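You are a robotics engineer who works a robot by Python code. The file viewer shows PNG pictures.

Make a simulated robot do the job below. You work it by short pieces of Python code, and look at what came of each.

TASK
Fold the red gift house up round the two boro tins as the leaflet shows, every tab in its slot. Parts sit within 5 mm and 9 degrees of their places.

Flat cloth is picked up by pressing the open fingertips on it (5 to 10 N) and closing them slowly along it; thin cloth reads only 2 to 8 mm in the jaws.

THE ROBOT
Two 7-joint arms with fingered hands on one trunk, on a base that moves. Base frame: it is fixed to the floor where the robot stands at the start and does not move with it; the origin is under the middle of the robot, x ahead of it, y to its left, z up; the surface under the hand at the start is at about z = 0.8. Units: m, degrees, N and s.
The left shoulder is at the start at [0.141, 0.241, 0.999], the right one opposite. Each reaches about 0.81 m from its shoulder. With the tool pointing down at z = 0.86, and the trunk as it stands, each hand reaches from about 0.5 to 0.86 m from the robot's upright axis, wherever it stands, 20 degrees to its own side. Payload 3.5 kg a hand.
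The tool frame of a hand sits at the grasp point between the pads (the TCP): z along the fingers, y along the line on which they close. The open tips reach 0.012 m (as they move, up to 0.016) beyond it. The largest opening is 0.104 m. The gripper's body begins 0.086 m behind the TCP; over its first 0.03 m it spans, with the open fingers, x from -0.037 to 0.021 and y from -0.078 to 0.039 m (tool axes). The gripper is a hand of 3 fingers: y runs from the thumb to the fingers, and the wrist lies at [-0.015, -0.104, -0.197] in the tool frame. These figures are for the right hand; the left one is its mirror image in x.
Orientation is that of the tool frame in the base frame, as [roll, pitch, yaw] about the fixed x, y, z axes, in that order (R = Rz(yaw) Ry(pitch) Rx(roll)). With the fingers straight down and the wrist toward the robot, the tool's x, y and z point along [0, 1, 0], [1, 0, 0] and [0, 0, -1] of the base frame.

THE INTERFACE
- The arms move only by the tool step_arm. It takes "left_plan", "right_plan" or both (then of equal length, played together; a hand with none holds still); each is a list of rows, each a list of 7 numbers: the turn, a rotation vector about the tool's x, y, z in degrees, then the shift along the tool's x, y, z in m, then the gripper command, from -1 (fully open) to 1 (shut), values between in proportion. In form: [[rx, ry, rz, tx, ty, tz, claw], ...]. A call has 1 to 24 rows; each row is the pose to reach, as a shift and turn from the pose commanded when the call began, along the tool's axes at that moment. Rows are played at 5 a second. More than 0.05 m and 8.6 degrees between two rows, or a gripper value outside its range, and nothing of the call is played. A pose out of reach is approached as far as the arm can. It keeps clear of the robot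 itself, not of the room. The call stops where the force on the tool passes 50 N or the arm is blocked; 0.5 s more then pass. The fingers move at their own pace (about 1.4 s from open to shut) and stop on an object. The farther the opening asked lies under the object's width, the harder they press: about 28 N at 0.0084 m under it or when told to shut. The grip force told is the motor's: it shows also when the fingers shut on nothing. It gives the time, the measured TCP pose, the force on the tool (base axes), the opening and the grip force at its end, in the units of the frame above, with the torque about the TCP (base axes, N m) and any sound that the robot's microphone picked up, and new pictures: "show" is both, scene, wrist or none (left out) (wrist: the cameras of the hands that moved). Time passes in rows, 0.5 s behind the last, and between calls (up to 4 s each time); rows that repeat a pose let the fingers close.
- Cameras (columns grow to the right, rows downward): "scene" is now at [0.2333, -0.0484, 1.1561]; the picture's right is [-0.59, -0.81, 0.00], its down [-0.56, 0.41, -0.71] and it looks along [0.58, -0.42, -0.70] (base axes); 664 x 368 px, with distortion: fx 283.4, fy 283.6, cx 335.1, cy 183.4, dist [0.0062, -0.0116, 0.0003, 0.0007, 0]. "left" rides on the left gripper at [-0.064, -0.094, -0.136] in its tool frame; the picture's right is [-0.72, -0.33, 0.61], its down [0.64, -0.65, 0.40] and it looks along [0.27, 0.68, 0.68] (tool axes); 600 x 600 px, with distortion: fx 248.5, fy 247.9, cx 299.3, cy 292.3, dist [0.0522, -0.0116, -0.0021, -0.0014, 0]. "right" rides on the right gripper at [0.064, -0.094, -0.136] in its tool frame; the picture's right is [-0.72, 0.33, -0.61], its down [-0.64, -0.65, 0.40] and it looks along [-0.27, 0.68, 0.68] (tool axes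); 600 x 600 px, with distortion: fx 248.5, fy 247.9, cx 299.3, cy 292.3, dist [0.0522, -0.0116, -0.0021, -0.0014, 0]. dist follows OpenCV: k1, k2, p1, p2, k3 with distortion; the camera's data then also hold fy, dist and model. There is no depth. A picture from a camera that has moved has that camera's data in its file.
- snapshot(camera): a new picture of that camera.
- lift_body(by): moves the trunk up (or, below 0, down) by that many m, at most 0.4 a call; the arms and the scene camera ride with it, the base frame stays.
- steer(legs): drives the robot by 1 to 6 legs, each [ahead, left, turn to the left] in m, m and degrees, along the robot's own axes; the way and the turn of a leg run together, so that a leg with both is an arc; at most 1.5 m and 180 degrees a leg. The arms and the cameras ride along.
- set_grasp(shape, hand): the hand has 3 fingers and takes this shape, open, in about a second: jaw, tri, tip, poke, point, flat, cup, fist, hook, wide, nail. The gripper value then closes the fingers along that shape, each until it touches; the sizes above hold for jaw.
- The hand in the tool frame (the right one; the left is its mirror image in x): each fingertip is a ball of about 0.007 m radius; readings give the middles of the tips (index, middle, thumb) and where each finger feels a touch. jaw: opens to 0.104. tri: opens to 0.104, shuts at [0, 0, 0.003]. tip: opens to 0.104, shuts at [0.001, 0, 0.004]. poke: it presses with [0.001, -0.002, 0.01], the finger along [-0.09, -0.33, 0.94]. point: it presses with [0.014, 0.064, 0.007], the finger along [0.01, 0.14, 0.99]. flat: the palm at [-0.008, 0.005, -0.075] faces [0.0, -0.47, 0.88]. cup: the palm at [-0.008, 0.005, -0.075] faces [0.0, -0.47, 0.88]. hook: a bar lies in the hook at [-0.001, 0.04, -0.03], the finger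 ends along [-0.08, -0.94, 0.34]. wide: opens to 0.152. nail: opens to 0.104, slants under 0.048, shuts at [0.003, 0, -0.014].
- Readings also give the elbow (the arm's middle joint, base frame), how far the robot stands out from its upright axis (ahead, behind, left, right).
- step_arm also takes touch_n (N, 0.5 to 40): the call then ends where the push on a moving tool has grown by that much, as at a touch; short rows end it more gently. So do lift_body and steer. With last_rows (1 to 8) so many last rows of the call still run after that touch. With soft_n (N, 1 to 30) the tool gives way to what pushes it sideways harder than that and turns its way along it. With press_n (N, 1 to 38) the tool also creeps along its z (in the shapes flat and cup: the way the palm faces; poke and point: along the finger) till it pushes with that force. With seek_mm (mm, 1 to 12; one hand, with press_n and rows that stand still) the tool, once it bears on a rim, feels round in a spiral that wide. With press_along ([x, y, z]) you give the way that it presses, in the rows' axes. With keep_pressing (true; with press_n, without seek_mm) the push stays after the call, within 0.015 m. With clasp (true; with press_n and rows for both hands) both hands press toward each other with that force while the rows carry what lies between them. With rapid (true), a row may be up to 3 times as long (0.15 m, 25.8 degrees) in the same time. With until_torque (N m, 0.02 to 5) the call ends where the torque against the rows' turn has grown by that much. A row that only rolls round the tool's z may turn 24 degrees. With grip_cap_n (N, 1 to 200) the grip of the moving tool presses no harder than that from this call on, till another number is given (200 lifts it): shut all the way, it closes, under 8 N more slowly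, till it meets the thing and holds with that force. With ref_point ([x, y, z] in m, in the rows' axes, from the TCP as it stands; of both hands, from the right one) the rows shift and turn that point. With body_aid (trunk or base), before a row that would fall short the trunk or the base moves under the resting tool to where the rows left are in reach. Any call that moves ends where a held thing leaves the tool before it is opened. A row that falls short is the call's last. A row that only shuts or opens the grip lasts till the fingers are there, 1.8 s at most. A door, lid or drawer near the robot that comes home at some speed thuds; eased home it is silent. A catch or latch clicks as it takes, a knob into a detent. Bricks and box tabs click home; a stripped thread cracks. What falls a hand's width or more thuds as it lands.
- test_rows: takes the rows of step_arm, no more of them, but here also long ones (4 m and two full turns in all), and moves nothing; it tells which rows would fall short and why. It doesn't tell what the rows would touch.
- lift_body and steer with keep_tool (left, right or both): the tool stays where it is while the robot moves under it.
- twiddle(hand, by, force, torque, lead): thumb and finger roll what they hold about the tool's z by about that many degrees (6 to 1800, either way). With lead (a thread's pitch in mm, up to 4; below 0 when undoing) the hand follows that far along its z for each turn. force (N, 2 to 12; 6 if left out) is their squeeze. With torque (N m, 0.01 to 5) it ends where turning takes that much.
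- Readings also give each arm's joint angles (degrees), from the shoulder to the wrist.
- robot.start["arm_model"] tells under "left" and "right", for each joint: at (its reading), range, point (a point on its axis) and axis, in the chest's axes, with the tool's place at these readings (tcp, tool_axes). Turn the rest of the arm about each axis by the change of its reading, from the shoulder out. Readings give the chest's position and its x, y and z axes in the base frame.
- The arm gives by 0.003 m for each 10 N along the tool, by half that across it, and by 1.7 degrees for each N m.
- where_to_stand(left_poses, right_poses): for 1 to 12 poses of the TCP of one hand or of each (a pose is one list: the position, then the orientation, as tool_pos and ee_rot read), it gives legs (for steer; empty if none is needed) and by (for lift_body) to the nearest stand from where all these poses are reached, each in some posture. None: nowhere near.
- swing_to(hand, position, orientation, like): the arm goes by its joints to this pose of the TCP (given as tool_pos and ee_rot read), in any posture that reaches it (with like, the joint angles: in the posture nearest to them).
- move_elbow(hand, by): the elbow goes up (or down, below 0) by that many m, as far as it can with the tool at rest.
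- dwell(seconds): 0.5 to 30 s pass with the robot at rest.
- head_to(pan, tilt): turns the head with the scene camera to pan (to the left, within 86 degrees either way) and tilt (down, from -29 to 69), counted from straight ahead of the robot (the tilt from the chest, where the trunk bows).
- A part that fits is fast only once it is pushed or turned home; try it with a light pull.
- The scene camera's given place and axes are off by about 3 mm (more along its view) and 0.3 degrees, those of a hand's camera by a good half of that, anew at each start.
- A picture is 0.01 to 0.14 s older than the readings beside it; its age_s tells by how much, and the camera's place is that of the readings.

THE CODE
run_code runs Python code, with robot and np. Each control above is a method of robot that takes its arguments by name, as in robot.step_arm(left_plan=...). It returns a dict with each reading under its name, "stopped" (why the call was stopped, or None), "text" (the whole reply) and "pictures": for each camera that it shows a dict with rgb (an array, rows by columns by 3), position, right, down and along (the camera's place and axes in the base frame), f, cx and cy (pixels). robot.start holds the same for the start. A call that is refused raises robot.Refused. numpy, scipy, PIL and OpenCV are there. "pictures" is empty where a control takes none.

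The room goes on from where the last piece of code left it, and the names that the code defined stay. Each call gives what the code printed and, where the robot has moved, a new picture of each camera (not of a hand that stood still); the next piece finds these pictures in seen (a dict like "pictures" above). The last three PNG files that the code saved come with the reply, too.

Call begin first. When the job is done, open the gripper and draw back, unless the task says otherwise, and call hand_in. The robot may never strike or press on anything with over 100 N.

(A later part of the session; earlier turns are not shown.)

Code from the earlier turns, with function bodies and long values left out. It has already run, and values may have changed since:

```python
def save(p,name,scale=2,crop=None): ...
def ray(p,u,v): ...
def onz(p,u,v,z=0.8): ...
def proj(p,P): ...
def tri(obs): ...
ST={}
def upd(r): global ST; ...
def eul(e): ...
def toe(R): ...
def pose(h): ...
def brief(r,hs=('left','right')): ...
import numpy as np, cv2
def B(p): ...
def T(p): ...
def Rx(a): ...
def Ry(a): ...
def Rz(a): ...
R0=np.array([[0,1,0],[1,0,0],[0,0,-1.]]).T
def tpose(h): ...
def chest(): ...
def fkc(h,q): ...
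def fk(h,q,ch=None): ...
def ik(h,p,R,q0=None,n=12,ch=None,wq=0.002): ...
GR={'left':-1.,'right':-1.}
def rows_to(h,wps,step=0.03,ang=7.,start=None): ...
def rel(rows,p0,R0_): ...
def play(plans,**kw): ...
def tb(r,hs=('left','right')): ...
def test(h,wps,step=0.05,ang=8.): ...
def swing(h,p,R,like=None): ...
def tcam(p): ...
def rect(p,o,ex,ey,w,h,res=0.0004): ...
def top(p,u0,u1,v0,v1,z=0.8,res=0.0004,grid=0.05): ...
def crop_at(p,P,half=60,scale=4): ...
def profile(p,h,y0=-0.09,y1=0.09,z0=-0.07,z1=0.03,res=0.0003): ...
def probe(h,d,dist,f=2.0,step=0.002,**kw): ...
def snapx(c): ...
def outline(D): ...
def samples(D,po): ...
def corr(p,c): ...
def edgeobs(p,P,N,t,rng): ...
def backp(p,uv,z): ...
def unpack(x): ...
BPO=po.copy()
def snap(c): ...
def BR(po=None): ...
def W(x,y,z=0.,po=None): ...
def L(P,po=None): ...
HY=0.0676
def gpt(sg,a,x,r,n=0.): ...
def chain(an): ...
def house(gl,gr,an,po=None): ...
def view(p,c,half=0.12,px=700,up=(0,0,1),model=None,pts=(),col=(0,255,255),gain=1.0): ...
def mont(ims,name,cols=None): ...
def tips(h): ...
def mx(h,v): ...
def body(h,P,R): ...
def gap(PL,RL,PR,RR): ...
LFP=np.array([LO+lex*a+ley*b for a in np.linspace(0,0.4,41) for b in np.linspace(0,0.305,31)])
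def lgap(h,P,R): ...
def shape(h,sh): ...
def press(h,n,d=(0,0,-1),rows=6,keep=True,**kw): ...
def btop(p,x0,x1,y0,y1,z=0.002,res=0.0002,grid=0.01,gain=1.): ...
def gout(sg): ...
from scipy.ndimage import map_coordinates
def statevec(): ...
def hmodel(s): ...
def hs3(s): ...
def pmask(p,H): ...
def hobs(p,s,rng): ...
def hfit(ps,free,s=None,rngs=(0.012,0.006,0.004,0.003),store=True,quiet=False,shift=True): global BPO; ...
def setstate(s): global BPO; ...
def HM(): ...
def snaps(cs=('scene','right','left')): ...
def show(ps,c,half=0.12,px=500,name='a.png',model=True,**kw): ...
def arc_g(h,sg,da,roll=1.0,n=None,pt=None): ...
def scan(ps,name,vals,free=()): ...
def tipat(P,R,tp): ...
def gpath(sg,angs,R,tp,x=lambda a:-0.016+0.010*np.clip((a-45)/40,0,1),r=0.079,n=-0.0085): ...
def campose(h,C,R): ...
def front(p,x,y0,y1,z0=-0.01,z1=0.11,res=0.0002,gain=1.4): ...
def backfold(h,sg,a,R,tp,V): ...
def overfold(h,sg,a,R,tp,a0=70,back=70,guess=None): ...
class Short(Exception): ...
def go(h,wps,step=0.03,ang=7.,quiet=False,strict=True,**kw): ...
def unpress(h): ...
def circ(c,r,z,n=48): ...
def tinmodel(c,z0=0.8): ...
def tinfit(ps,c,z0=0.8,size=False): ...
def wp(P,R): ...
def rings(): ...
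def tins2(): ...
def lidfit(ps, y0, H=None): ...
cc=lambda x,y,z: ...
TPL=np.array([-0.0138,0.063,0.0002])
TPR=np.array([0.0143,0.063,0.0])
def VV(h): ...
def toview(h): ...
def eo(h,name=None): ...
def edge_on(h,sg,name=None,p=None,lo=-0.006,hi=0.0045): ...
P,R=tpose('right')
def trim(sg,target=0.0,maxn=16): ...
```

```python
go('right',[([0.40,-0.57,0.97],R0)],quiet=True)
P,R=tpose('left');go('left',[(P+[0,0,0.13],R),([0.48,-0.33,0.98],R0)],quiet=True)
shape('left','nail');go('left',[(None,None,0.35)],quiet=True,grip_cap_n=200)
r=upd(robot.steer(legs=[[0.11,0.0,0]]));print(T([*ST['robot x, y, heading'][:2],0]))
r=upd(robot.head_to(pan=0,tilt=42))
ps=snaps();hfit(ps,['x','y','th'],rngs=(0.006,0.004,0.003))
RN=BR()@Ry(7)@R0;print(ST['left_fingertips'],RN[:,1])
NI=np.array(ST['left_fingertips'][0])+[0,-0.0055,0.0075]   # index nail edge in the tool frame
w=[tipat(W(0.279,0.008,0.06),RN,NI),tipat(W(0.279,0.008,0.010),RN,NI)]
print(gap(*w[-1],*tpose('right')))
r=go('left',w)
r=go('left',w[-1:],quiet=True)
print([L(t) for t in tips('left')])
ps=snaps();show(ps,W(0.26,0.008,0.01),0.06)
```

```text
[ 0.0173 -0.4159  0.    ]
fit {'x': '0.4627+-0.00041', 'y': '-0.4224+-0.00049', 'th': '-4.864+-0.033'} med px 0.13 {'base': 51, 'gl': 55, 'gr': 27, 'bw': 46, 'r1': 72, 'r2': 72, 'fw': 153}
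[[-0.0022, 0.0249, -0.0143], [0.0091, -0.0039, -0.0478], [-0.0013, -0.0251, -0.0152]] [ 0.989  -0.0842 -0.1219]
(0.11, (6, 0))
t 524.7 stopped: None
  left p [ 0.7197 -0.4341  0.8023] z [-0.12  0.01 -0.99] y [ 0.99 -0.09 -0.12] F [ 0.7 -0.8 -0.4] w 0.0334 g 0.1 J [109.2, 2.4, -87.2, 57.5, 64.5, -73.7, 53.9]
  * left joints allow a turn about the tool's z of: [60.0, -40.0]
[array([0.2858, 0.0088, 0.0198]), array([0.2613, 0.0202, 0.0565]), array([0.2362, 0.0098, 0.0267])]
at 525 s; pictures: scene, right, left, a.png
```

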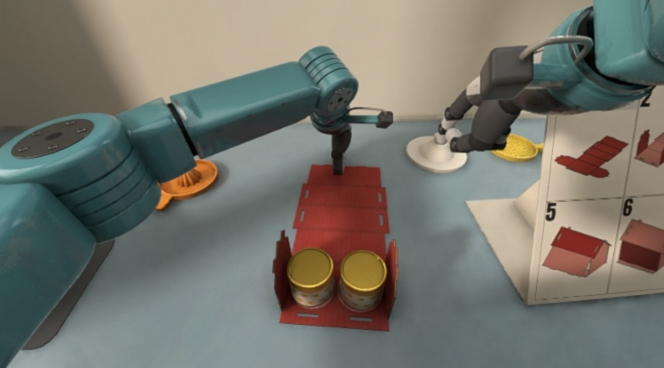

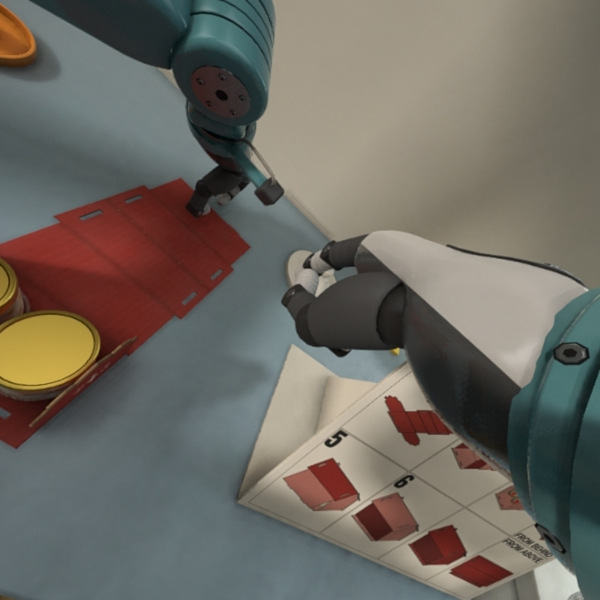

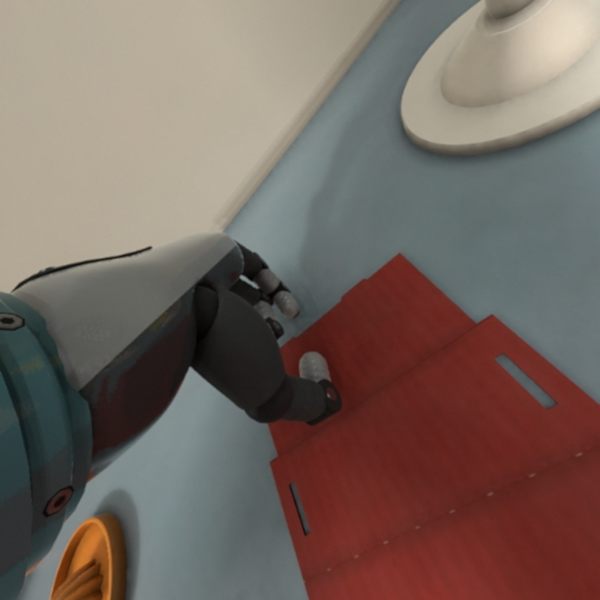

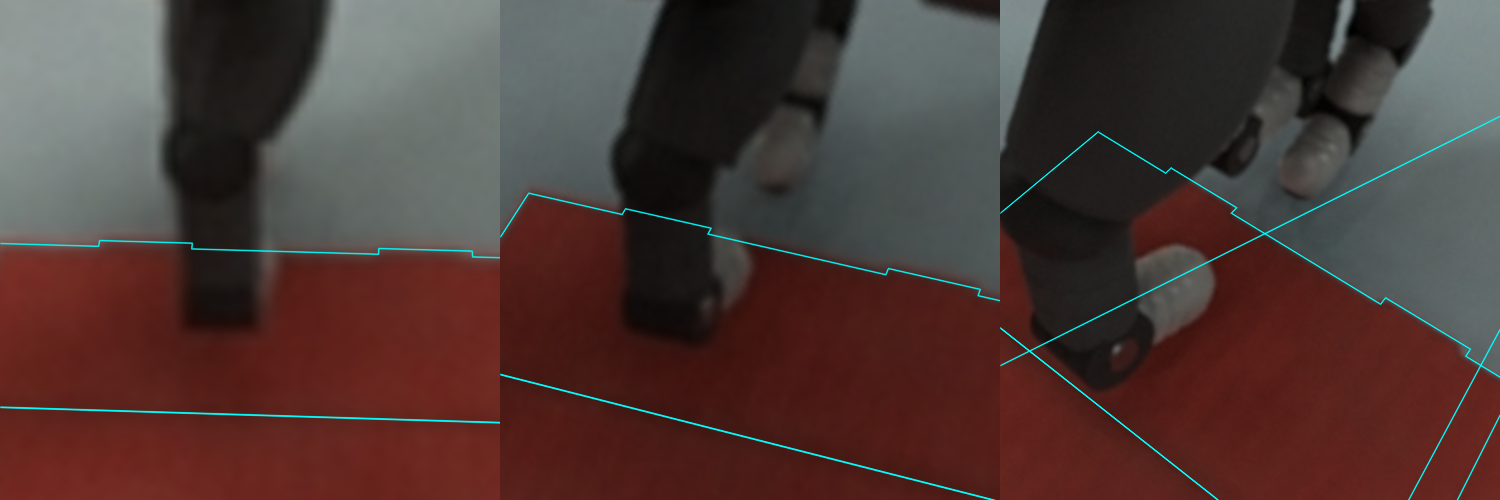

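```python
r=probe('left',[0,0,-1],0.02,2.0,step=0.001);assert r['stopped']
r=press('left',2.5,keep=False,rows=4)
print([L(t) for t in tips('left')])
P,R=tpose('left');x=L(P+R@NI)[0];d=x-0.2665;print(x,d)
rows=rel([(P+BR()@[-d*(i+1)/8,0,0],R,GR['left']) for i in range(8)],P,R)
r=upd(robot.step_arm(left_plan=rows+rows[-1:],press_n=2.5,press_along=[float(v) for v in R.T@[0,0,-1]]));tb(r,['left'])
x0=BPO.copy()
ps=snaps();hfit(ps,['x','y','th','a3'],rngs=(0.006,0.004,0.003));print('moved',BPO-x0)
print([L(t) for t in tips('left')])
show(ps,W(0.268,0.008,0.005),0.035,gain=1.6)
```

```text
t 528.9 stopped: stopped in row 15 (left hand): the force on the tool changed by as much as was asked; the commanded pose now lies on the row's line, as far along as the tool got
  left p [ 0.7235 -0.4348  0.7956] z [-0.12  0.01 -0.99] y [ 0.99 -0.09 -0.12] F [ 0.4 -0.2  2.3] w 0.0332 g 0.0 J [108.4, 1.8, -87.1, 56.2, 63.8, -72.9, 53.5]
  * left_touch: [[-0.0052, 0.0243, -0.0074], -, -]
  * left joints allow a turn about the tool's z of: [60.0, -40.0]
  * stopped in row 15 (left hand): the force on the tool changed by as much as was asked; the commanded pose now lies on the row's line, as far along as the tool got
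t 530.1 stopped: None
  left p [ 0.7209 -0.4356  0.7966] z [-0.12  0.01 -0.99] y [ 0.99 -0.09 -0.12] F [ 1.  -0.7  2.8] w 0.034 g 0.3 J [108.3, 2.0, -87.1, 56.6, 63.7, -72.9, 53.7]
  * left_touch: [[-0.0043, 0.0284, -0.0082], -, -]
  * left joints allow a turn about the tool's z of: [60.0, -40.0]
[array([0.2831, 0.0068, 0.0077]), array([0.2603, 0.018 , 0.0445]), array([0.2353, 0.0076, 0.0147])]
0.2784802302174546 0.01198023021745459
t 532.1 stopped: None
  left p [ 0.7106 -0.4334  0.7955] z [-0.12  0.01 -0.99] y [ 0.99 -0.09 -0.12] F [ 1.7 -0.1  2. ] w 0.0348 g 0.1 J [108.2, 4.0, -87.2, 61.9, 62.8, -74.4, 56.8]
  * left_touch: [[-0.0032, 0.0273, -0.0083], -, -]
  * left joints allow a turn about the tool's z of: [70.0, -40.0]
fit {'x': '0.4599+-0.00043', 'y': '-0.4219+-0.00051', 'th': '-4.825+-0.036', 'a3': '-0.3255+-0.24'} med px 0.13 {'base': 51, 'gl': 34, 'gr': 27, 'bw': 33, 'r1': 47, 'r2': 71, 'fw': 118}
moved [-0.0028  0.0006  0.0007]
[array([0.277 , 0.0073, 0.0056]), array([0.2527, 0.0187, 0.0434]), array([0.2277, 0.0084, 0.0136])]
at 532 s; pictures: scene, left, a.png
```

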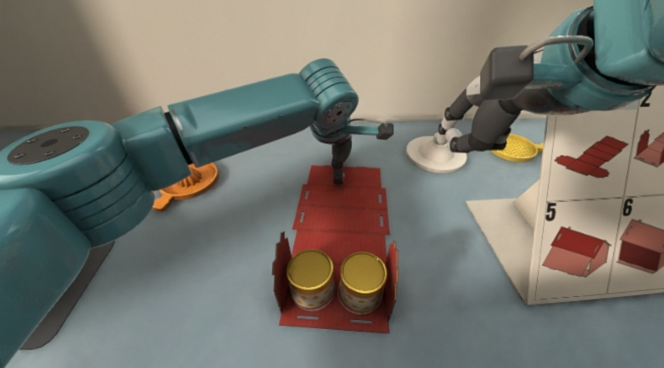

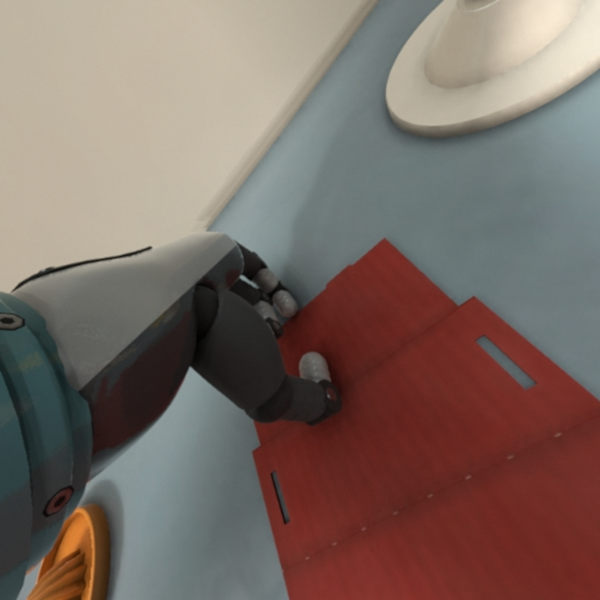

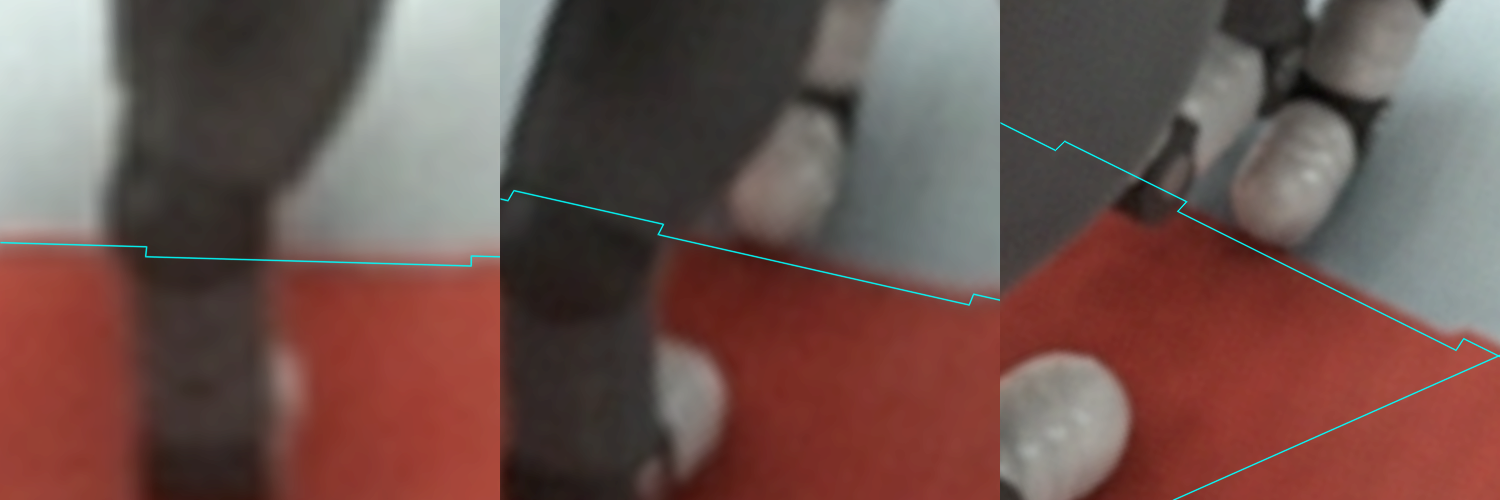

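```python
P,R=tpose('left');Q=L(P+R@NI);print(Q)
hx=0.2111;r0=Q[0]-hx
def fwarc(angs,bias):
    return [(P+BR()@[(r0-b)*np.cos(np.radians(a))-r0,0,(r0-b)*np.sin(np.radians(a))],R) for a,b in zip(angs,bias)]
A=np.arange(2,21,2.);r=go('left',fwarc(A,np.linspace(0.0015,0.004,len(A))),step=0.004)
ps=snaps();show(ps,W(0.25,0.008,0.015),0.07,gain=1.3)
```

```text
[ 0.2709  0.0073 -0.0001]
t 534.5 stopped: None
  left p [ 0.7027 -0.4321  0.8147] z [-0.12  0.01 -0.99] y [ 0.99 -0.09 -0.12] F [-0.6 -0.8  0. ] w 0.0335 g 0.0 J [109.8, 5.0, -86.0, 64.8, 63.6, -77.0, 57.6]
  * left joints allow a turn about the tool's z of: [70.0, -50.0]
at 535 s; pictures: scene, left, a.png
```

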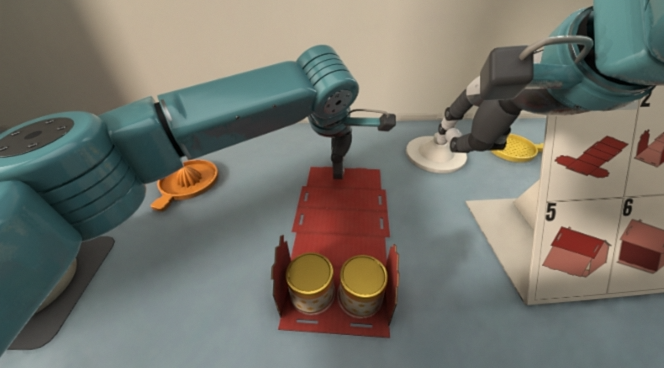

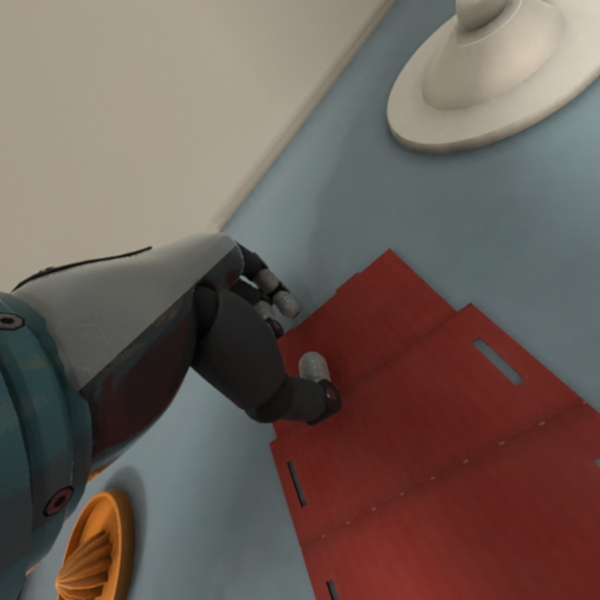

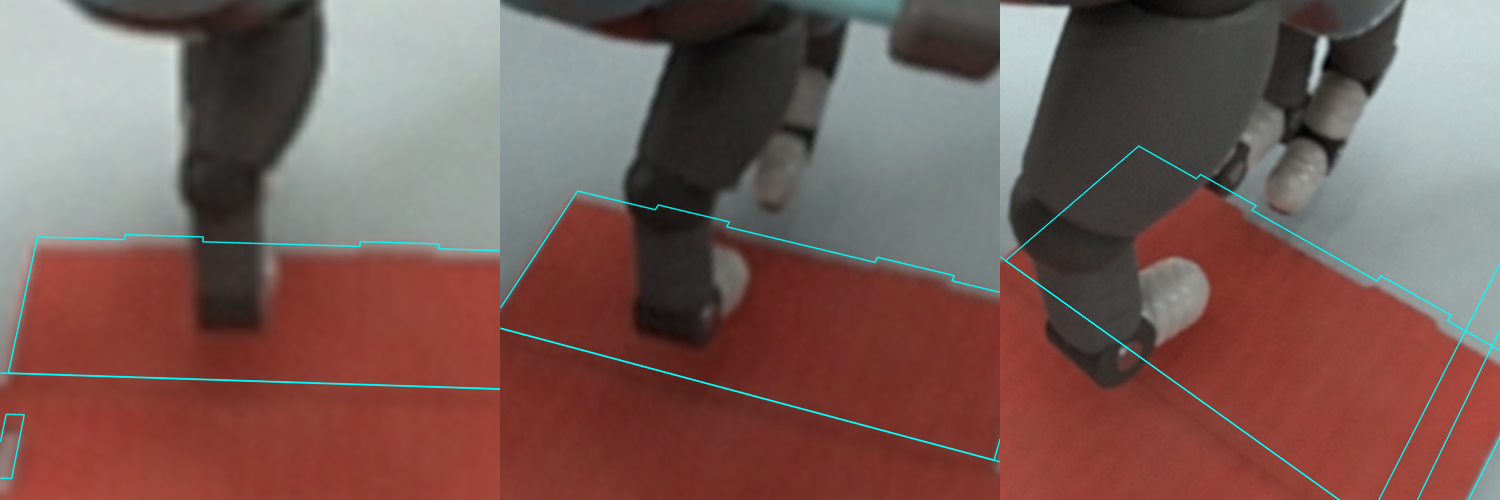

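```python
r=go('left',[(None,None,0.06)]);upd(robot.dwell(seconds=0.4))
ps=snaps();hfit(ps,['x','y','th'],rngs=(0.008,0.005,0.003))
RN=BR()@Ry(5.5)@R0;print(ST['left_fingertips'])
NI=np.array(ST['left_fingertips'][0])+[0,-0.004,0.008]
w=[tipat(W(0.280,0.008,0.018),RN,NI),tipat(W(0.280,0.008,0.008),RN,NI)]
r=go('left',w,quiet=True)
r=probe('left',[0,0,-1],0.016,2.0,step=0.001);assert r['stopped']
r=press('left',2.5,keep=False,rows=4)
print([L(t) for t in tips('left')],ST['left_fingertips'])
def drag(h,dv,n=2.5,k=8):
    P,R=tpose(h);rows=rel([(P+np.array(dv)*(i+1)/k,R,GR[h]) for i in range(k)],P,R)
    r=upd(robot.step_arm(**{h+'_plan':rows+rows[-1:]},press_n=n,press_along=[float(v) for v in R.T@[0,0,-1]]));tb(r,[h]);return r
d=L(tips('left')[0])[0]-0.2735
drag('left',BR()@[-d,0,0])
x0=BPO.copy()
ps=snaps();hfit(ps,['x','y','th','a3'],rngs=(0.006,0.004,0.003));print('moved',BPO-x0)
print([L(t) for t in tips('left')],ST['left_fingertips'])
show(ps,W(0.268,0.008,0.005),0.035,gain=1.6)
```

```text
t 535.3 stopped: None
  left p [ 0.7028 -0.4322  0.8146] z [-0.12  0.01 -0.99] y [ 0.99 -0.09 -0.12] F [-0.3  0.2  0.7] w 0.0493 g 0.0 J [109.8, 5.0, -86.0, 64.7, 63.6, -77.0, 57.6]
  * left joints allow a turn about the tool's z of: [70.0, -50.0]
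Traceback (most recent call last):
  File "code73", line 1, in <module>
    r=go('left',[(None,None,0.06)]);upd(robot.dwell(seconds=0.4))
                                        ~~~~~~~~~~~^^^^^^^^^^^^^
Refused: 0.4 is not a number from 0.5 to 30
at 535 s; pictures: scene, left
```

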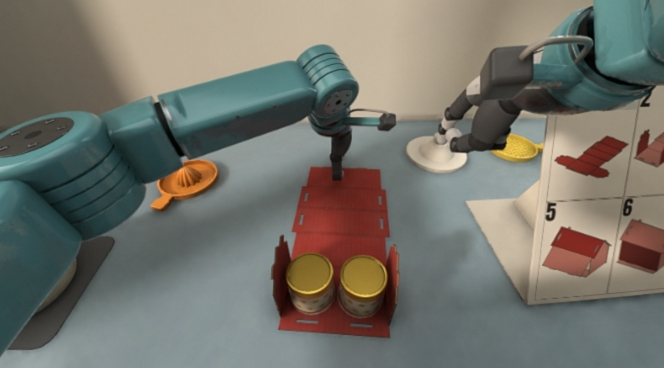

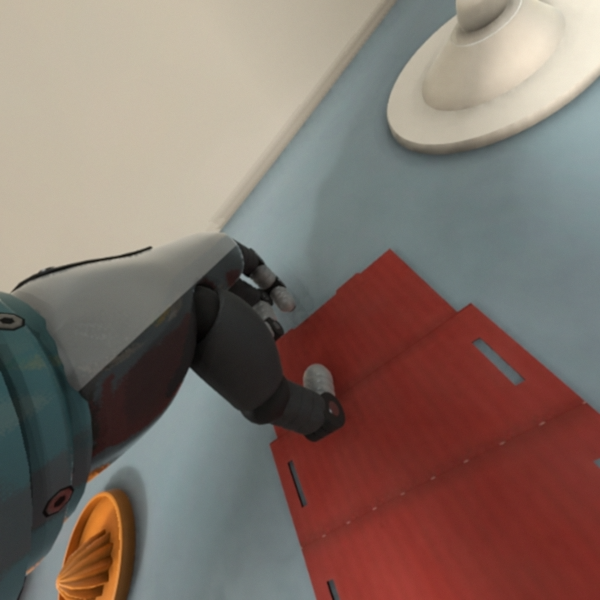

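```python
upd(robot.dwell(seconds=0.5))
ps=snaps();hfit(ps,['x','y','th'],rngs=(0.008,0.005,0.003))
RN=BR()@Ry(5.5)@R0;print(ST['left_fingertips'])
NI=np.array(ST['left_fingertips'][0])+[0,-0.004,0.008]
w=[tipat(W(0.280,0.008,0.018),RN,NI),tipat(W(0.280,0.008,0.008),RN,NI)]
r=go('left',w,quiet=True)
r=probe('left',[0,0,-1],0.016,2.0,step=0.001);assert r['stopped']
r=press('left',2.5,keep=False,rows=4)
print([L(t) for t in tips('left')],ST['left_fingertips'])
def drag(h,dv,n=2.5,k=8):
    P,R=tpose(h);rows=rel([(P+np.array(dv)*(i+1)/k,R,GR[h]) for i in range(k)],P,R)
    r=upd(robot.step_arm(**{h+'_plan':rows+rows[-1:]},press_n=n,press_along=[float(v) for v in R.T@[0,0,-1]]));tb(r,[h]);return r
d=L(tips('left')[0])[0]-0.2735
drag('left',BR()@[-d,0,0])
x0=BPO.copy()
ps=snaps();hfit(ps,['x','y','th','a3'],rngs=(0.006,0.004,0.003));print('moved',BPO-x0)
print([L(t) for t in tips('left')],ST['left_fingertips'])
show(ps,W(0.268,0.008,0.005),0.035,gain=1.6)
```

```text
fit {'x': '0.4551+-0.00047', 'y': '-0.4217+-0.00038', 'th': '-4.658+-0.037'} med px 0.14 {'base': 50, 'gl': 33, 'gr': 28, 'bw': 32, 'r1': 51, 'r2': 72, 'fw': 126}
[[-0.001, 0.0303, -0.0135], [0.0091, -0.0039, -0.0478], [-0.0009, -0.0321, -0.0136]]
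t 539.4 stopped: stopped in row 11 (left hand): the force on the tool changed by as much as was asked; the commanded pose now lies on the row's line, as far along as the tool got
  left p [ 0.7091 -0.435   0.7973] z [-0.1   0.01 -1.  ] y [ 0.99 -0.08 -0.1 ] F [-0.  -0.2  1.3] w 0.0487 g 0.1 J [107.9, 4.7, -86.9, 64.5, 60.6, -74.8, 59.2]
  * left_touch: [[-0.0034, 0.0276, -0.0062], -, -]
  * left joints allow a turn about the tool's z of: [70.0, -50.0]
  * stopped in row 11 (left hand): the force on the tool changed by as much as was asked; the commanded pose now lies on the row's line, as far along as the tool got
t 540.5 stopped: None
  left p [ 0.709  -0.4345  0.7973] z [-0.1   0.01 -1.  ] y [ 0.99 -0.08 -0.1 ] F [-0.4  0.3  2.3] w 0.0488 g 0.1 J [107.9, 4.9, -86.9, 64.7, 60.5, -74.8, 59.3]
  * left_touch: [[-0.0041, 0.0285, -0.0061], -, -]
  * left joints allow a turn about the tool's z of: [70.0, -50.0]
[array([0.2873, 0.0073, 0.0068]), array([0.2548, 0.0171, 0.0452]), array([0.2234, 0.0069, 0.0139])] [[-0.0007, 0.0321, -0.0126], [0.0091, -0.0039, -0.0478], [-0.0009, -0.0321, -0.0136]]
t 542.5 stopped: None
  left p [ 0.6949 -0.4333  0.7975] z [-0.1   0.01 -1.  ] y [ 0.99 -0.08 -0.1 ] F [1.  0.1 2.2] w 0.0491 g 0.0 J [107.8, 6.8, -86.9, 69.9, 59.7, -76.4, 62.3]
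  * left_touch: [[-0.0018, 0.0281, -0.0064], -, -]
  * left joints allow a turn about the tool's z of: [80.0, -50.0]
fit {'x': '0.4521+-0.00041', 'y': '-0.422+-0.00046', 'th': '-4.649+-0.036', 'a3': '-0.2258+-0.25'} med px 0.14 {'base': 49, 'gl': 34, 'gr': 29, 'bw': 32, 'r1': 51, 'r2': 72, 'fw': 115}
moved [-0.003  -0.0003  0.0002]
[array([0.2761, 0.0079, 0.007 ]), array([0.2436, 0.0176, 0.0454]), array([0.2123, 0.0074, 0.0141])] [[-0.0007, 0.0321, -0.0126], [0.0091, -0.0039, -0.0478], [-0.0009, -0.0321, -0.0136]]
at 543 s; pictures: scene, left, a.png
```

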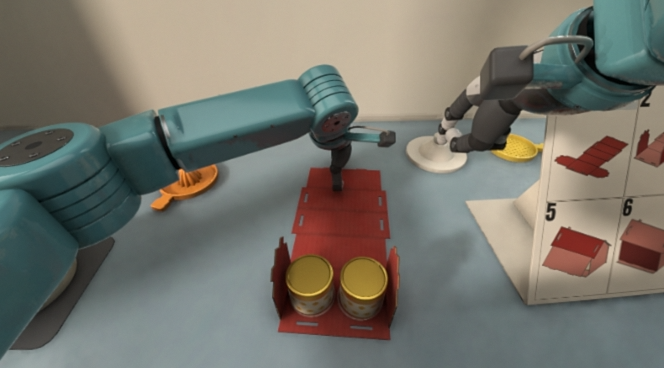

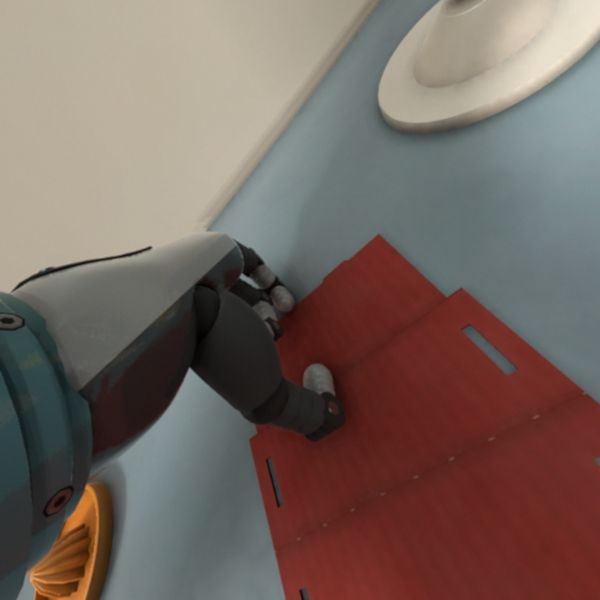

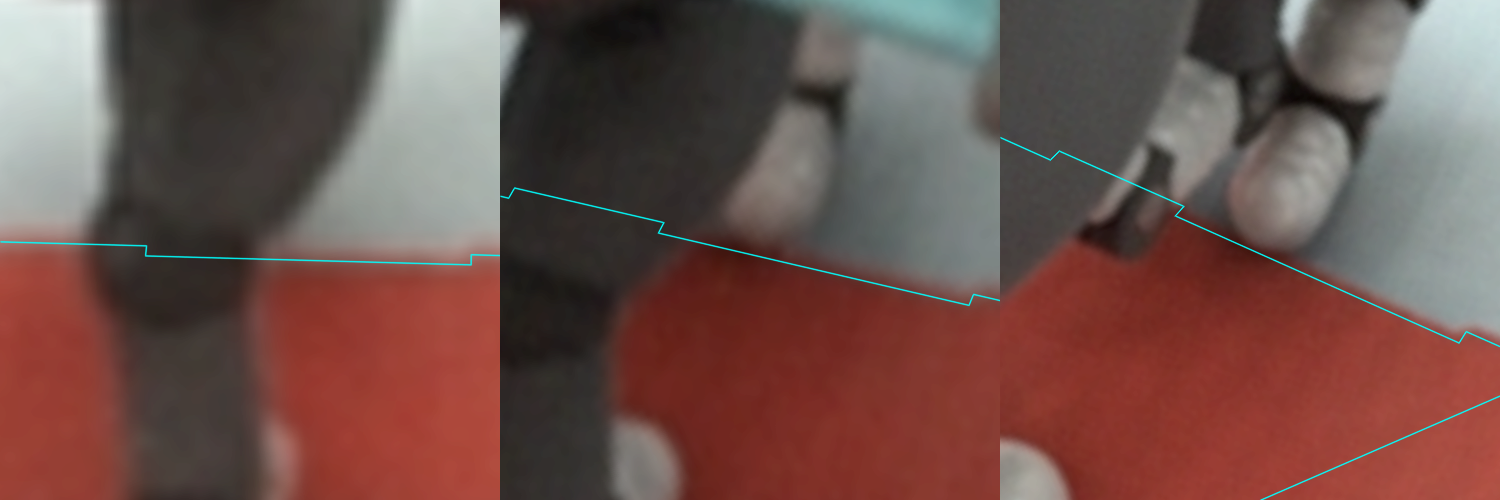

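```python
P,R=tpose('left');r0=0.0602
A=np.r_[0.7,1.5,np.arange(3,22,2.)];bias=np.interp(A,[0,3,10,21],[0.0003,0.002,0.004,0.006])
r=go('left',fwarc(A,bias),step=0.004)
ps=snaps();show(ps,W(0.25,0.008,0.015),0.07,gain=1.3)
```

```text
t 545.4 stopped: None
  left p [ 0.6842 -0.4342  0.8162] z [-0.1   0.01 -1.  ] y [ 0.99 -0.08 -0.1 ] F [-0.1  0.1  0.1] w 0.0481 g 0.1 J [109.3, 7.7, -85.6, 73.1, 60.6, -79.3, 63.3]
  * left joints allow a turn about the tool's z of: [80.0, -60.0]
at 545 s; pictures: scene, left, a.png
```

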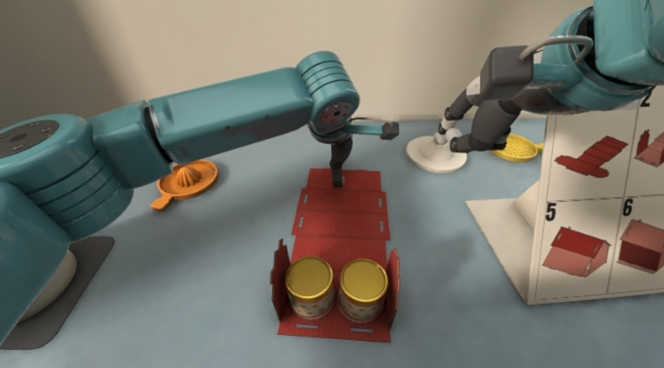

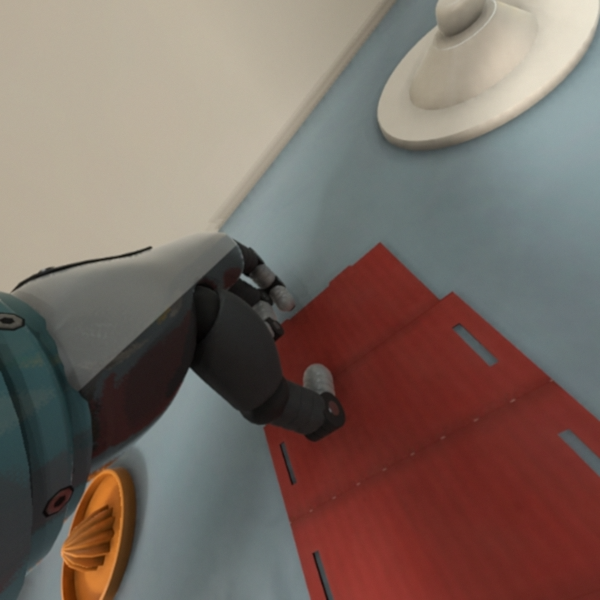

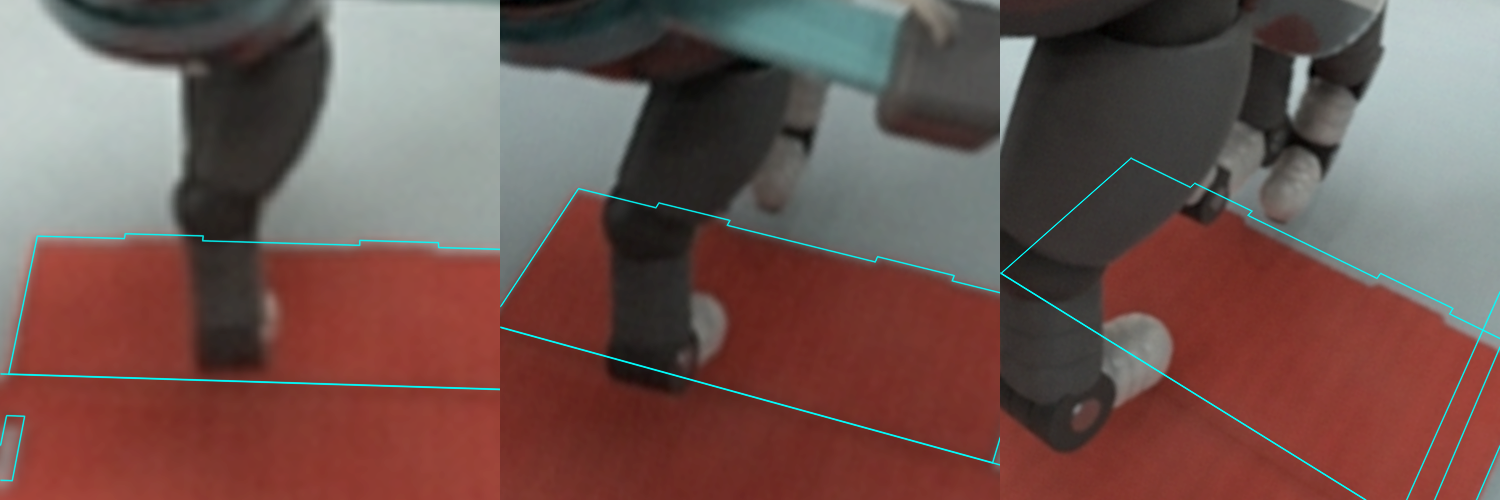

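```python
ps=snaps();hfit(ps,['x','y','th','gl','gr'],rngs=(0.008,0.005,0.003))
RN=BR()@Rz(-30)@Ry(5.5)@R0
r=go('left',[tipat(W(0.282,0.0,0.025),RN,NI)])
RH=BR()@Rz(45)@R0;tg=W(0.125,-0.035,0.021)
def armgap(h,P=None,R=None):
    """distance of forearm/hand surface from the leaflet"""
    if P is None: q=ST[h+'_joint angles']
    else:
        o=ik(h,P,R,q0=ST[h+'_joint angles'],n=1)
        if not o: return None
        q=o[0][1]
    pts=fk(h,q)[2];seg=np.linspace(pts[3],pts[5],10)
    return round(float(np.linalg.norm(seg[:,None]-LFP[None],axis=2).min()-0.055),3)
w=[tipat(tg+[0,-0.02,0.12],RH,TPR),tipat(tg+[0,0,0.05],RH,TPR),tipat(tg,RH,TPR)]
for P,R in w: print(gap(*tpose('left'),P,R),lgap('right',P,R),armgap('right',P,R))
r=go('right',w)
r=probe('right',[0,0,-1],0.02,2.5);assert r['stopped']
r=press('right',12)
ps=snaps();hfit(ps,['x','y','th'],rngs=(0.006,0.004,0.003));show(ps,W(0.15,0,0.02),0.15)
```

```text
fit {'x': '0.4492+-0.00041', 'y': '-0.4226+-0.00045', 'th': '-4.571+-0.037', 'gl': '89.47+-0.18', 'gr': '88.93+-0.21'} med px 0.14 {'base': 49, 'gl': 34, 'gr': 42, 'bw': 33, 'r1': 57, 'r2': 71, 'fw': 122}
t 546.8 stopped: None
  left p [ 0.7098 -0.4276  0.8233] z [-0.08  0.06 -1.  ] y [ 0.82 -0.56 -0.1 ] F [0.  0.3 0.3] w 0.0481 g 0.1 J [107.1, 9.4, -79.8, 63.3, 72.6, -68.1, 20.9]
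  * left joints allow a turn about the tool's z of: [40.0, -80.0]
(0.064, (6, 0)) 0.083 0.094
(0.038, (6, 0)) 0.07 0.063
(0.062, (6, 0)) 0.05 0.04
t 549.4 stopped: None
  right p [ 0.533  -0.5154  0.8201] z [-0. -0. -1.] y [ 0.76  0.65 -0.  ] F [ 0.2 -0.  -0.3] w 0.096 g 0.1 J [108.9, 46.9, -86.0, 125.8, 67.7, -64.5, 42.6]
  * right joints allow a turn about the tool's z of: [140.0, -150.0]
t 551.8 stopped: stopped in row 10 (right hand): the force on the tool changed by as much as was asked; the commanded pose now lies on the row's line, as far along as the tool got
  right p [ 0.5325 -0.5187  0.8075] z [ 0.  0. -1.] y [0.76 0.65 0.  ] F [-0.9  0.8  1.2] w 0.0002 g 0.0 J [107.0, 47.4, -86.6, 126.2, 65.2, -63.4, 43.0]
  * right_touch: [[0.0145, 0.0626, 0.0055], -, -]
  * right joints allow a turn about the tool's z of: [130.0, -150.0]
  * stopped in row 10 (right hand): the force on the tool changed by as much as was asked; the commanded pose now lies on the row's line, as far along as the tool got
t 553.2 stopped: None
  right p [ 0.5319 -0.5174  0.8063] z [ 0.02  0.02 -1.  ] y [0.76 0.65 0.02] F [-3.7 -3.7 10.9] w 0.0002 g 0.0 J [106.0, 48.0, -86.6, 126.7, 63.5, -62.1, 43.4]
  * right_touch: [[0.0142, 0.0662, 0.0045], -, -]
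  * right joints allow a turn about the tool's z of: [130.0, -150.0]
fit {'x': '0.4492+-0.00041', 'y': '-0.4216+-0.00038', 'th': '-4.578+-0.042'} med px 0.14 {'base': 47, 'gl': 46, 'gr': 29, 'bw': 34, 'r1': 28, 'r2': 48, 'fw': 102}
at 553 s; pictures: scene, right, left, a.png
```

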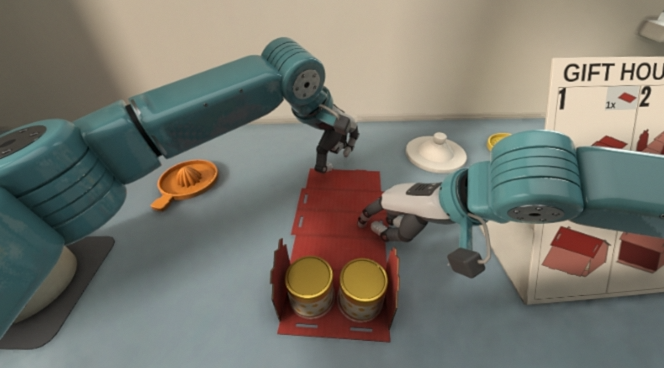

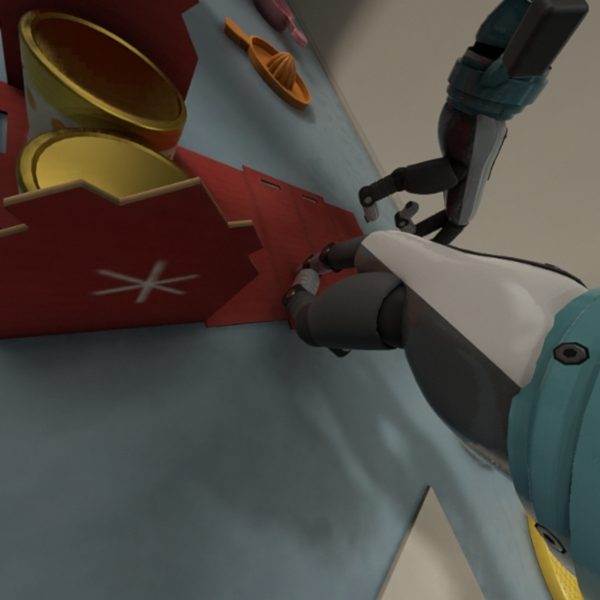

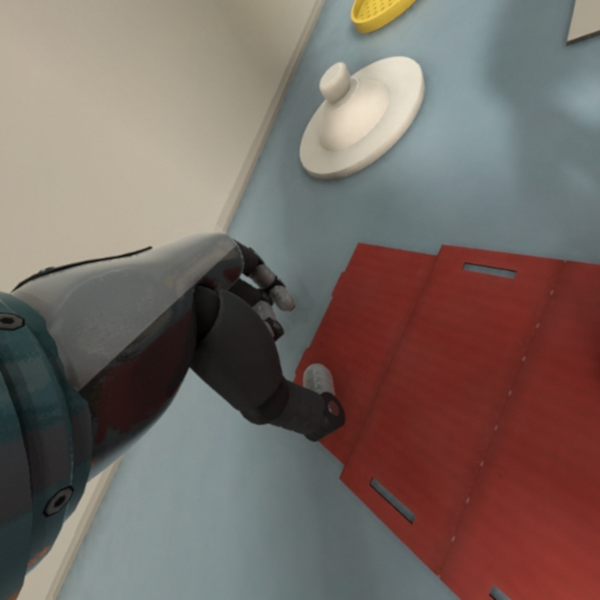

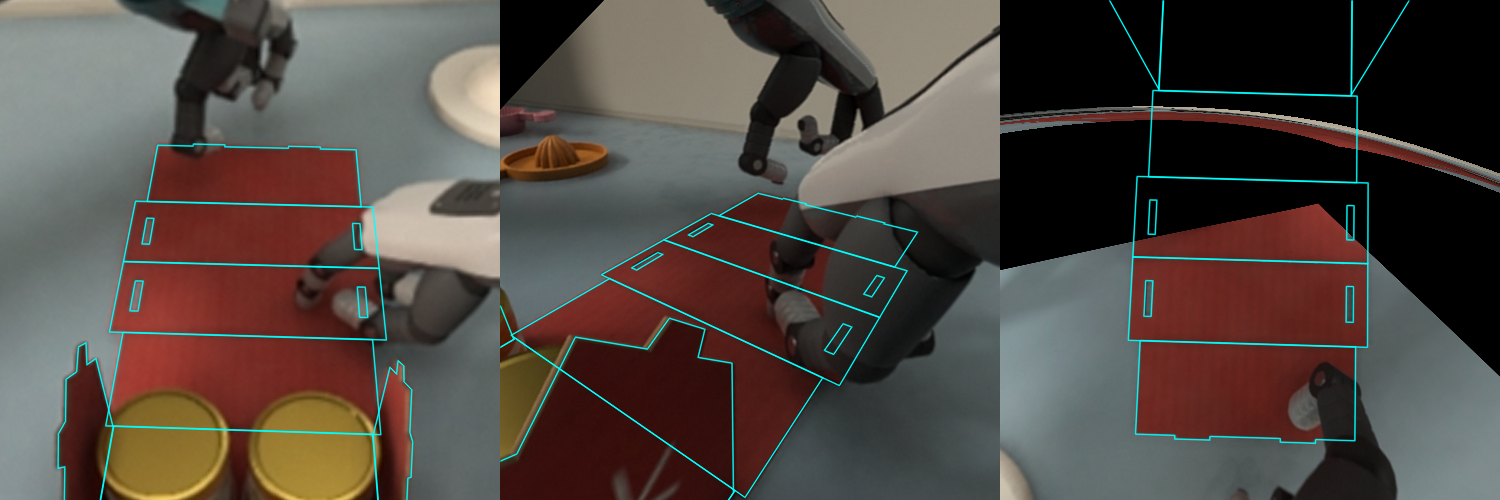

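```python
r=go('left',[tipat(W(0.281,0.0,0.008),RN,NI)],quiet=True)
r=probe('left',[0,0,-1],0.016,2.0,step=0.001);assert r['stopped']
r=press('left',3,keep=False,rows=4)
d=L(tips('left')[0])[0]-0.277
drag('left',BR()@[-d,0,0],n=3)
for i in range(6):
    r=upd(robot.dwell(seconds=0.6));F=BR().T@T(r['left_contact_force']);print(F,L(tips('left')[0]),ST.get('left_touch'))
    if F[0]>5: break
    P,R=tpose('left');rows=rel([(P+BR()@[-0.001,0,0],R,GR['left'])],P,R)
    upd(robot.step_arm(left_plan=rows*3,press_n=3,press_along=[float(v) for v in R.T@[0,0,-1]]))
ps=snaps();x0=BPO.copy();hfit(ps,['x','y','th','a3'],rngs=(0.006,0.004,0.003));print('moved',BPO-x0)
print([L(t) for t in tips('left')],ST['left_fingertips'])
show(ps,W(0.268,0.0,0.005),0.035,gain=1.6)
```

```text
t 556.7 stopped: stopped in row 12 (left hand): the force on the tool changed by as much as was asked; the commanded pose now lies on the row's line, as far along as the tool got
  left p [ 0.7083 -0.4267  0.7972] z [-0.08  0.05 -1.  ] y [ 0.82 -0.56 -0.09] F [-0.8  0.9  0.8] w 0.0486 g 0.0 J [105.3, 10.0, -82.1, 64.2, 71.6, -65.1, 22.2]
  * left_touch: [[-0.0036, 0.0273, -0.0061], -, -]
  * right_touch: [[0.0164, 0.0667, 0.0054], -, -]
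  * left joints allow a turn about the tool's z of: [40.0, -80.0]
  * stopped in row 12 (left hand): the force on the tool changed by as much as was asked; the commanded pose now lies on the row's line, as far along as the tool got
t 557.7 stopped: None
  left p [ 0.708  -0.4268  0.7972] z [-0.08  0.05 -1.  ] y [ 0.82 -0.56 -0.09] F [-1.1  0.7  3.5] w 0.0487 g 0.0 J [105.2, 10.1, -82.1, 64.5, 71.5, -65.1, 22.3]
  * left_touch: [[-0.0041, 0.028, -0.0057], -, -]
  * right_touch: [[0.015, 0.067, 0.0053], -, -]
  * left joints allow a turn about the tool's z of: [40.0, -80.0]
t 559.9 stopped: None
  left p [ 0.6994 -0.4267  0.7981] z [-0.08  0.05 -1.  ] y [ 0.82 -0.56 -0.09] F [1.3 0.1 2.9] w 0.049 g 0.1 J [105.2, 11.4, -82.1, 67.8, 70.7, -65.7, 24.4]
  * left_touch: [[-0.004, 0.0283, -0.0049], -, -]
  * right_touch: [[0.0158, 0.0657, 0.0052], -, -]
  * left joints allow a turn about the tool's z of: [50.0, -80.0]
[1.198  0.2116 2.6   ] [ 0.2773 -0.0021  0.0088] [[-0.0039, 0.0283, -0.005], None, None]
[1.4475 0.4059 4.1   ] [ 0.2773 -0.0028  0.0086] [[-0.0038, 0.0298, -0.0065], None, None]
[3.0341 0.1185 3.5   ] [ 0.2768 -0.0009  0.0073] [[-0.0043, 0.03, -0.0051], None, None]
[ 5.5808 -0.784   3.7   ] [ 0.277  -0.0005  0.0099] [[-0.0044, 0.0297, -0.0049], None, None]
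fit {'x': '0.4505+-0.00047', 'y': '-0.421+-0.00048', 'th': '-4.326+-0.041', 'a3': '-0.06355+-0.27'} med px 0.12 {'base': 47, 'gl': 46, 'gr': 29, 'bw': 35, 'r1': 28, 'r2': 48, 'fw': 76}
moved [0.0013 0.0006 0.0044]
[array([ 0.2757, -0.0024,  0.0099]), array([0.2523, 0.0218, 0.0471]), array([0.2203, 0.0285, 0.0155])] [[-0.0003, 0.0316, -0.0137], [0.0091, -0.0039, -0.0478], [-0.0009, -0.0321, -0.0136]]
at 566 s; pictures: scene, left, a.png
```

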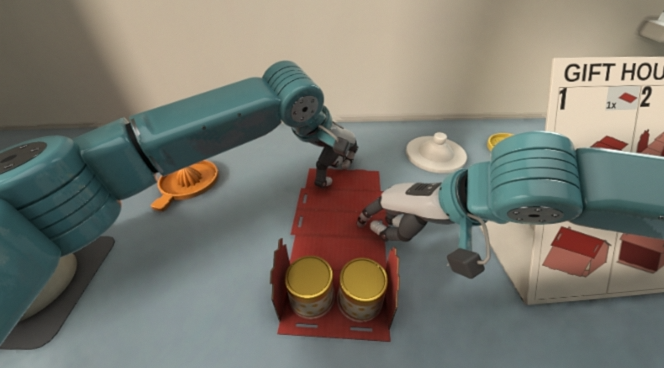

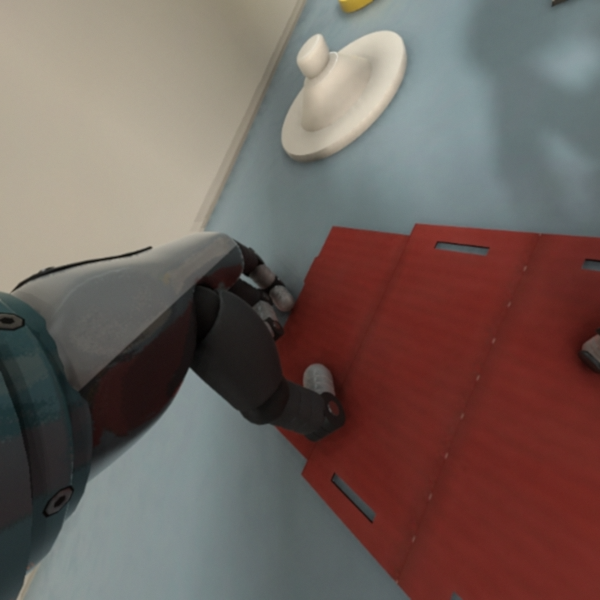

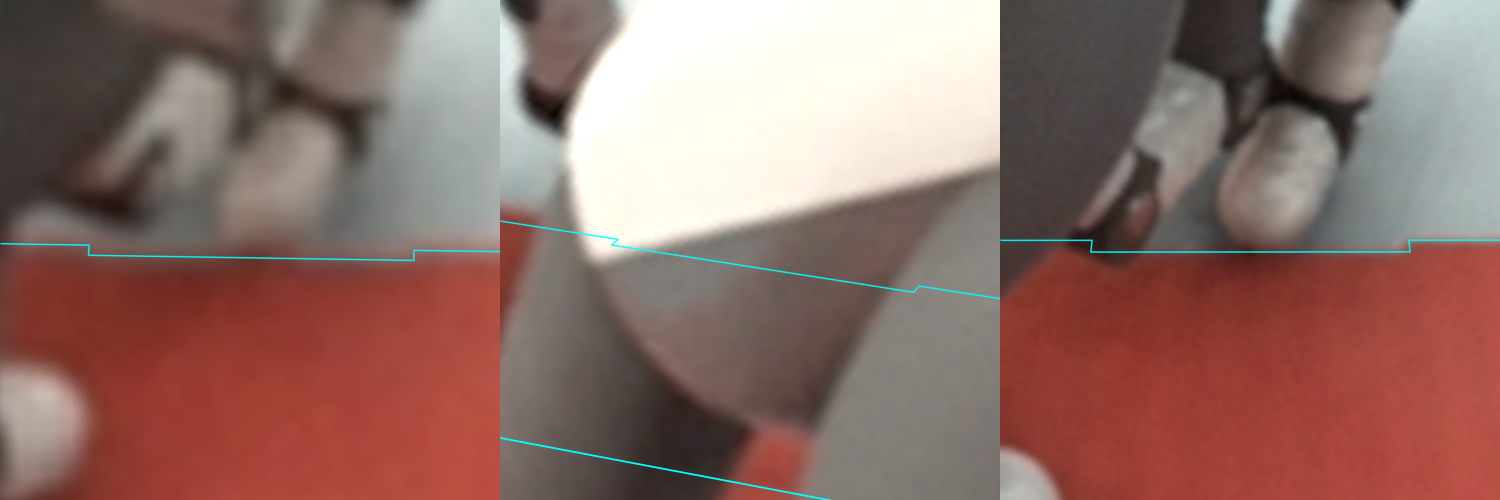

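```python
def fwstep(a0,a1,n=4.5,da=1.25,h='left'):
    P,R=tpose(h);A=np.arange(a0+da,a1+1e-6,da);c=lambda a:np.array([np.cos(np.radians(a)),0,np.sin(np.radians(a))])
    rows=rel([(P+BR()@(0.0602*(c(a)-c(a0))),R,GR[h]) for a in A],P,R)
    r=upd(robot.step_arm(**{h+'_plan':rows},press_n=n,press_along=[float(v) for v in R.T@BR()@-c((a0+a1)/2)]));tb(r,[h]);return r
fwstep(0,10)
ps=snaps();scan(ps,'a3',[0,3,6,9,12]);hfit(ps,['x','y','th','a2','a3'],rngs=(0.004,0.003))
print([L(t) for t in tips('left')])
show(ps,W(0.25,0.0,0.01),0.07,gain=1.3)
```

```text
t 567.6 stopped: None
  left p [ 0.6976 -0.4255  0.8042] z [-0.08  0.06 -1.  ] y [ 0.82 -0.56 -0.1 ] F [ 5.9 -0.6 -0.4] w 0.0488 g 0.0 J [105.8, 11.6, -81.6, 68.6, 70.9, -67.0, 25.0]
  * left_touch: [[-0.0036, 0.0283, -0.006], -, -]
  * right_touch: [[0.016, 0.0661, 0.0055], -, -]
  * left joints allow a turn about the tool's z of: [50.0, -80.0]
scan a3 6 {0: 239, 3: 282, 6: 285, 9: 284, 12: 256}
fit {'x': '0.4486+-0.00029', 'y': '-0.4227+-0.0004', 'th': '-3.844+-0.04', 'a2': '3.369+-0.25', 'a3': '1.08+-0.5'} med px 0.13 {'base': 47, 'gl': 45, 'gr': 29, 'bw': 36, 'r1': 29, 'r2': 48, 'fw': 81}
[array([ 0.2759, -0.0033,  0.0149]), array([0.2538, 0.0212, 0.0522]), array([0.2216, 0.0285, 0.0209])]
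at 568 s; pictures: scene, right, left, a.png
```

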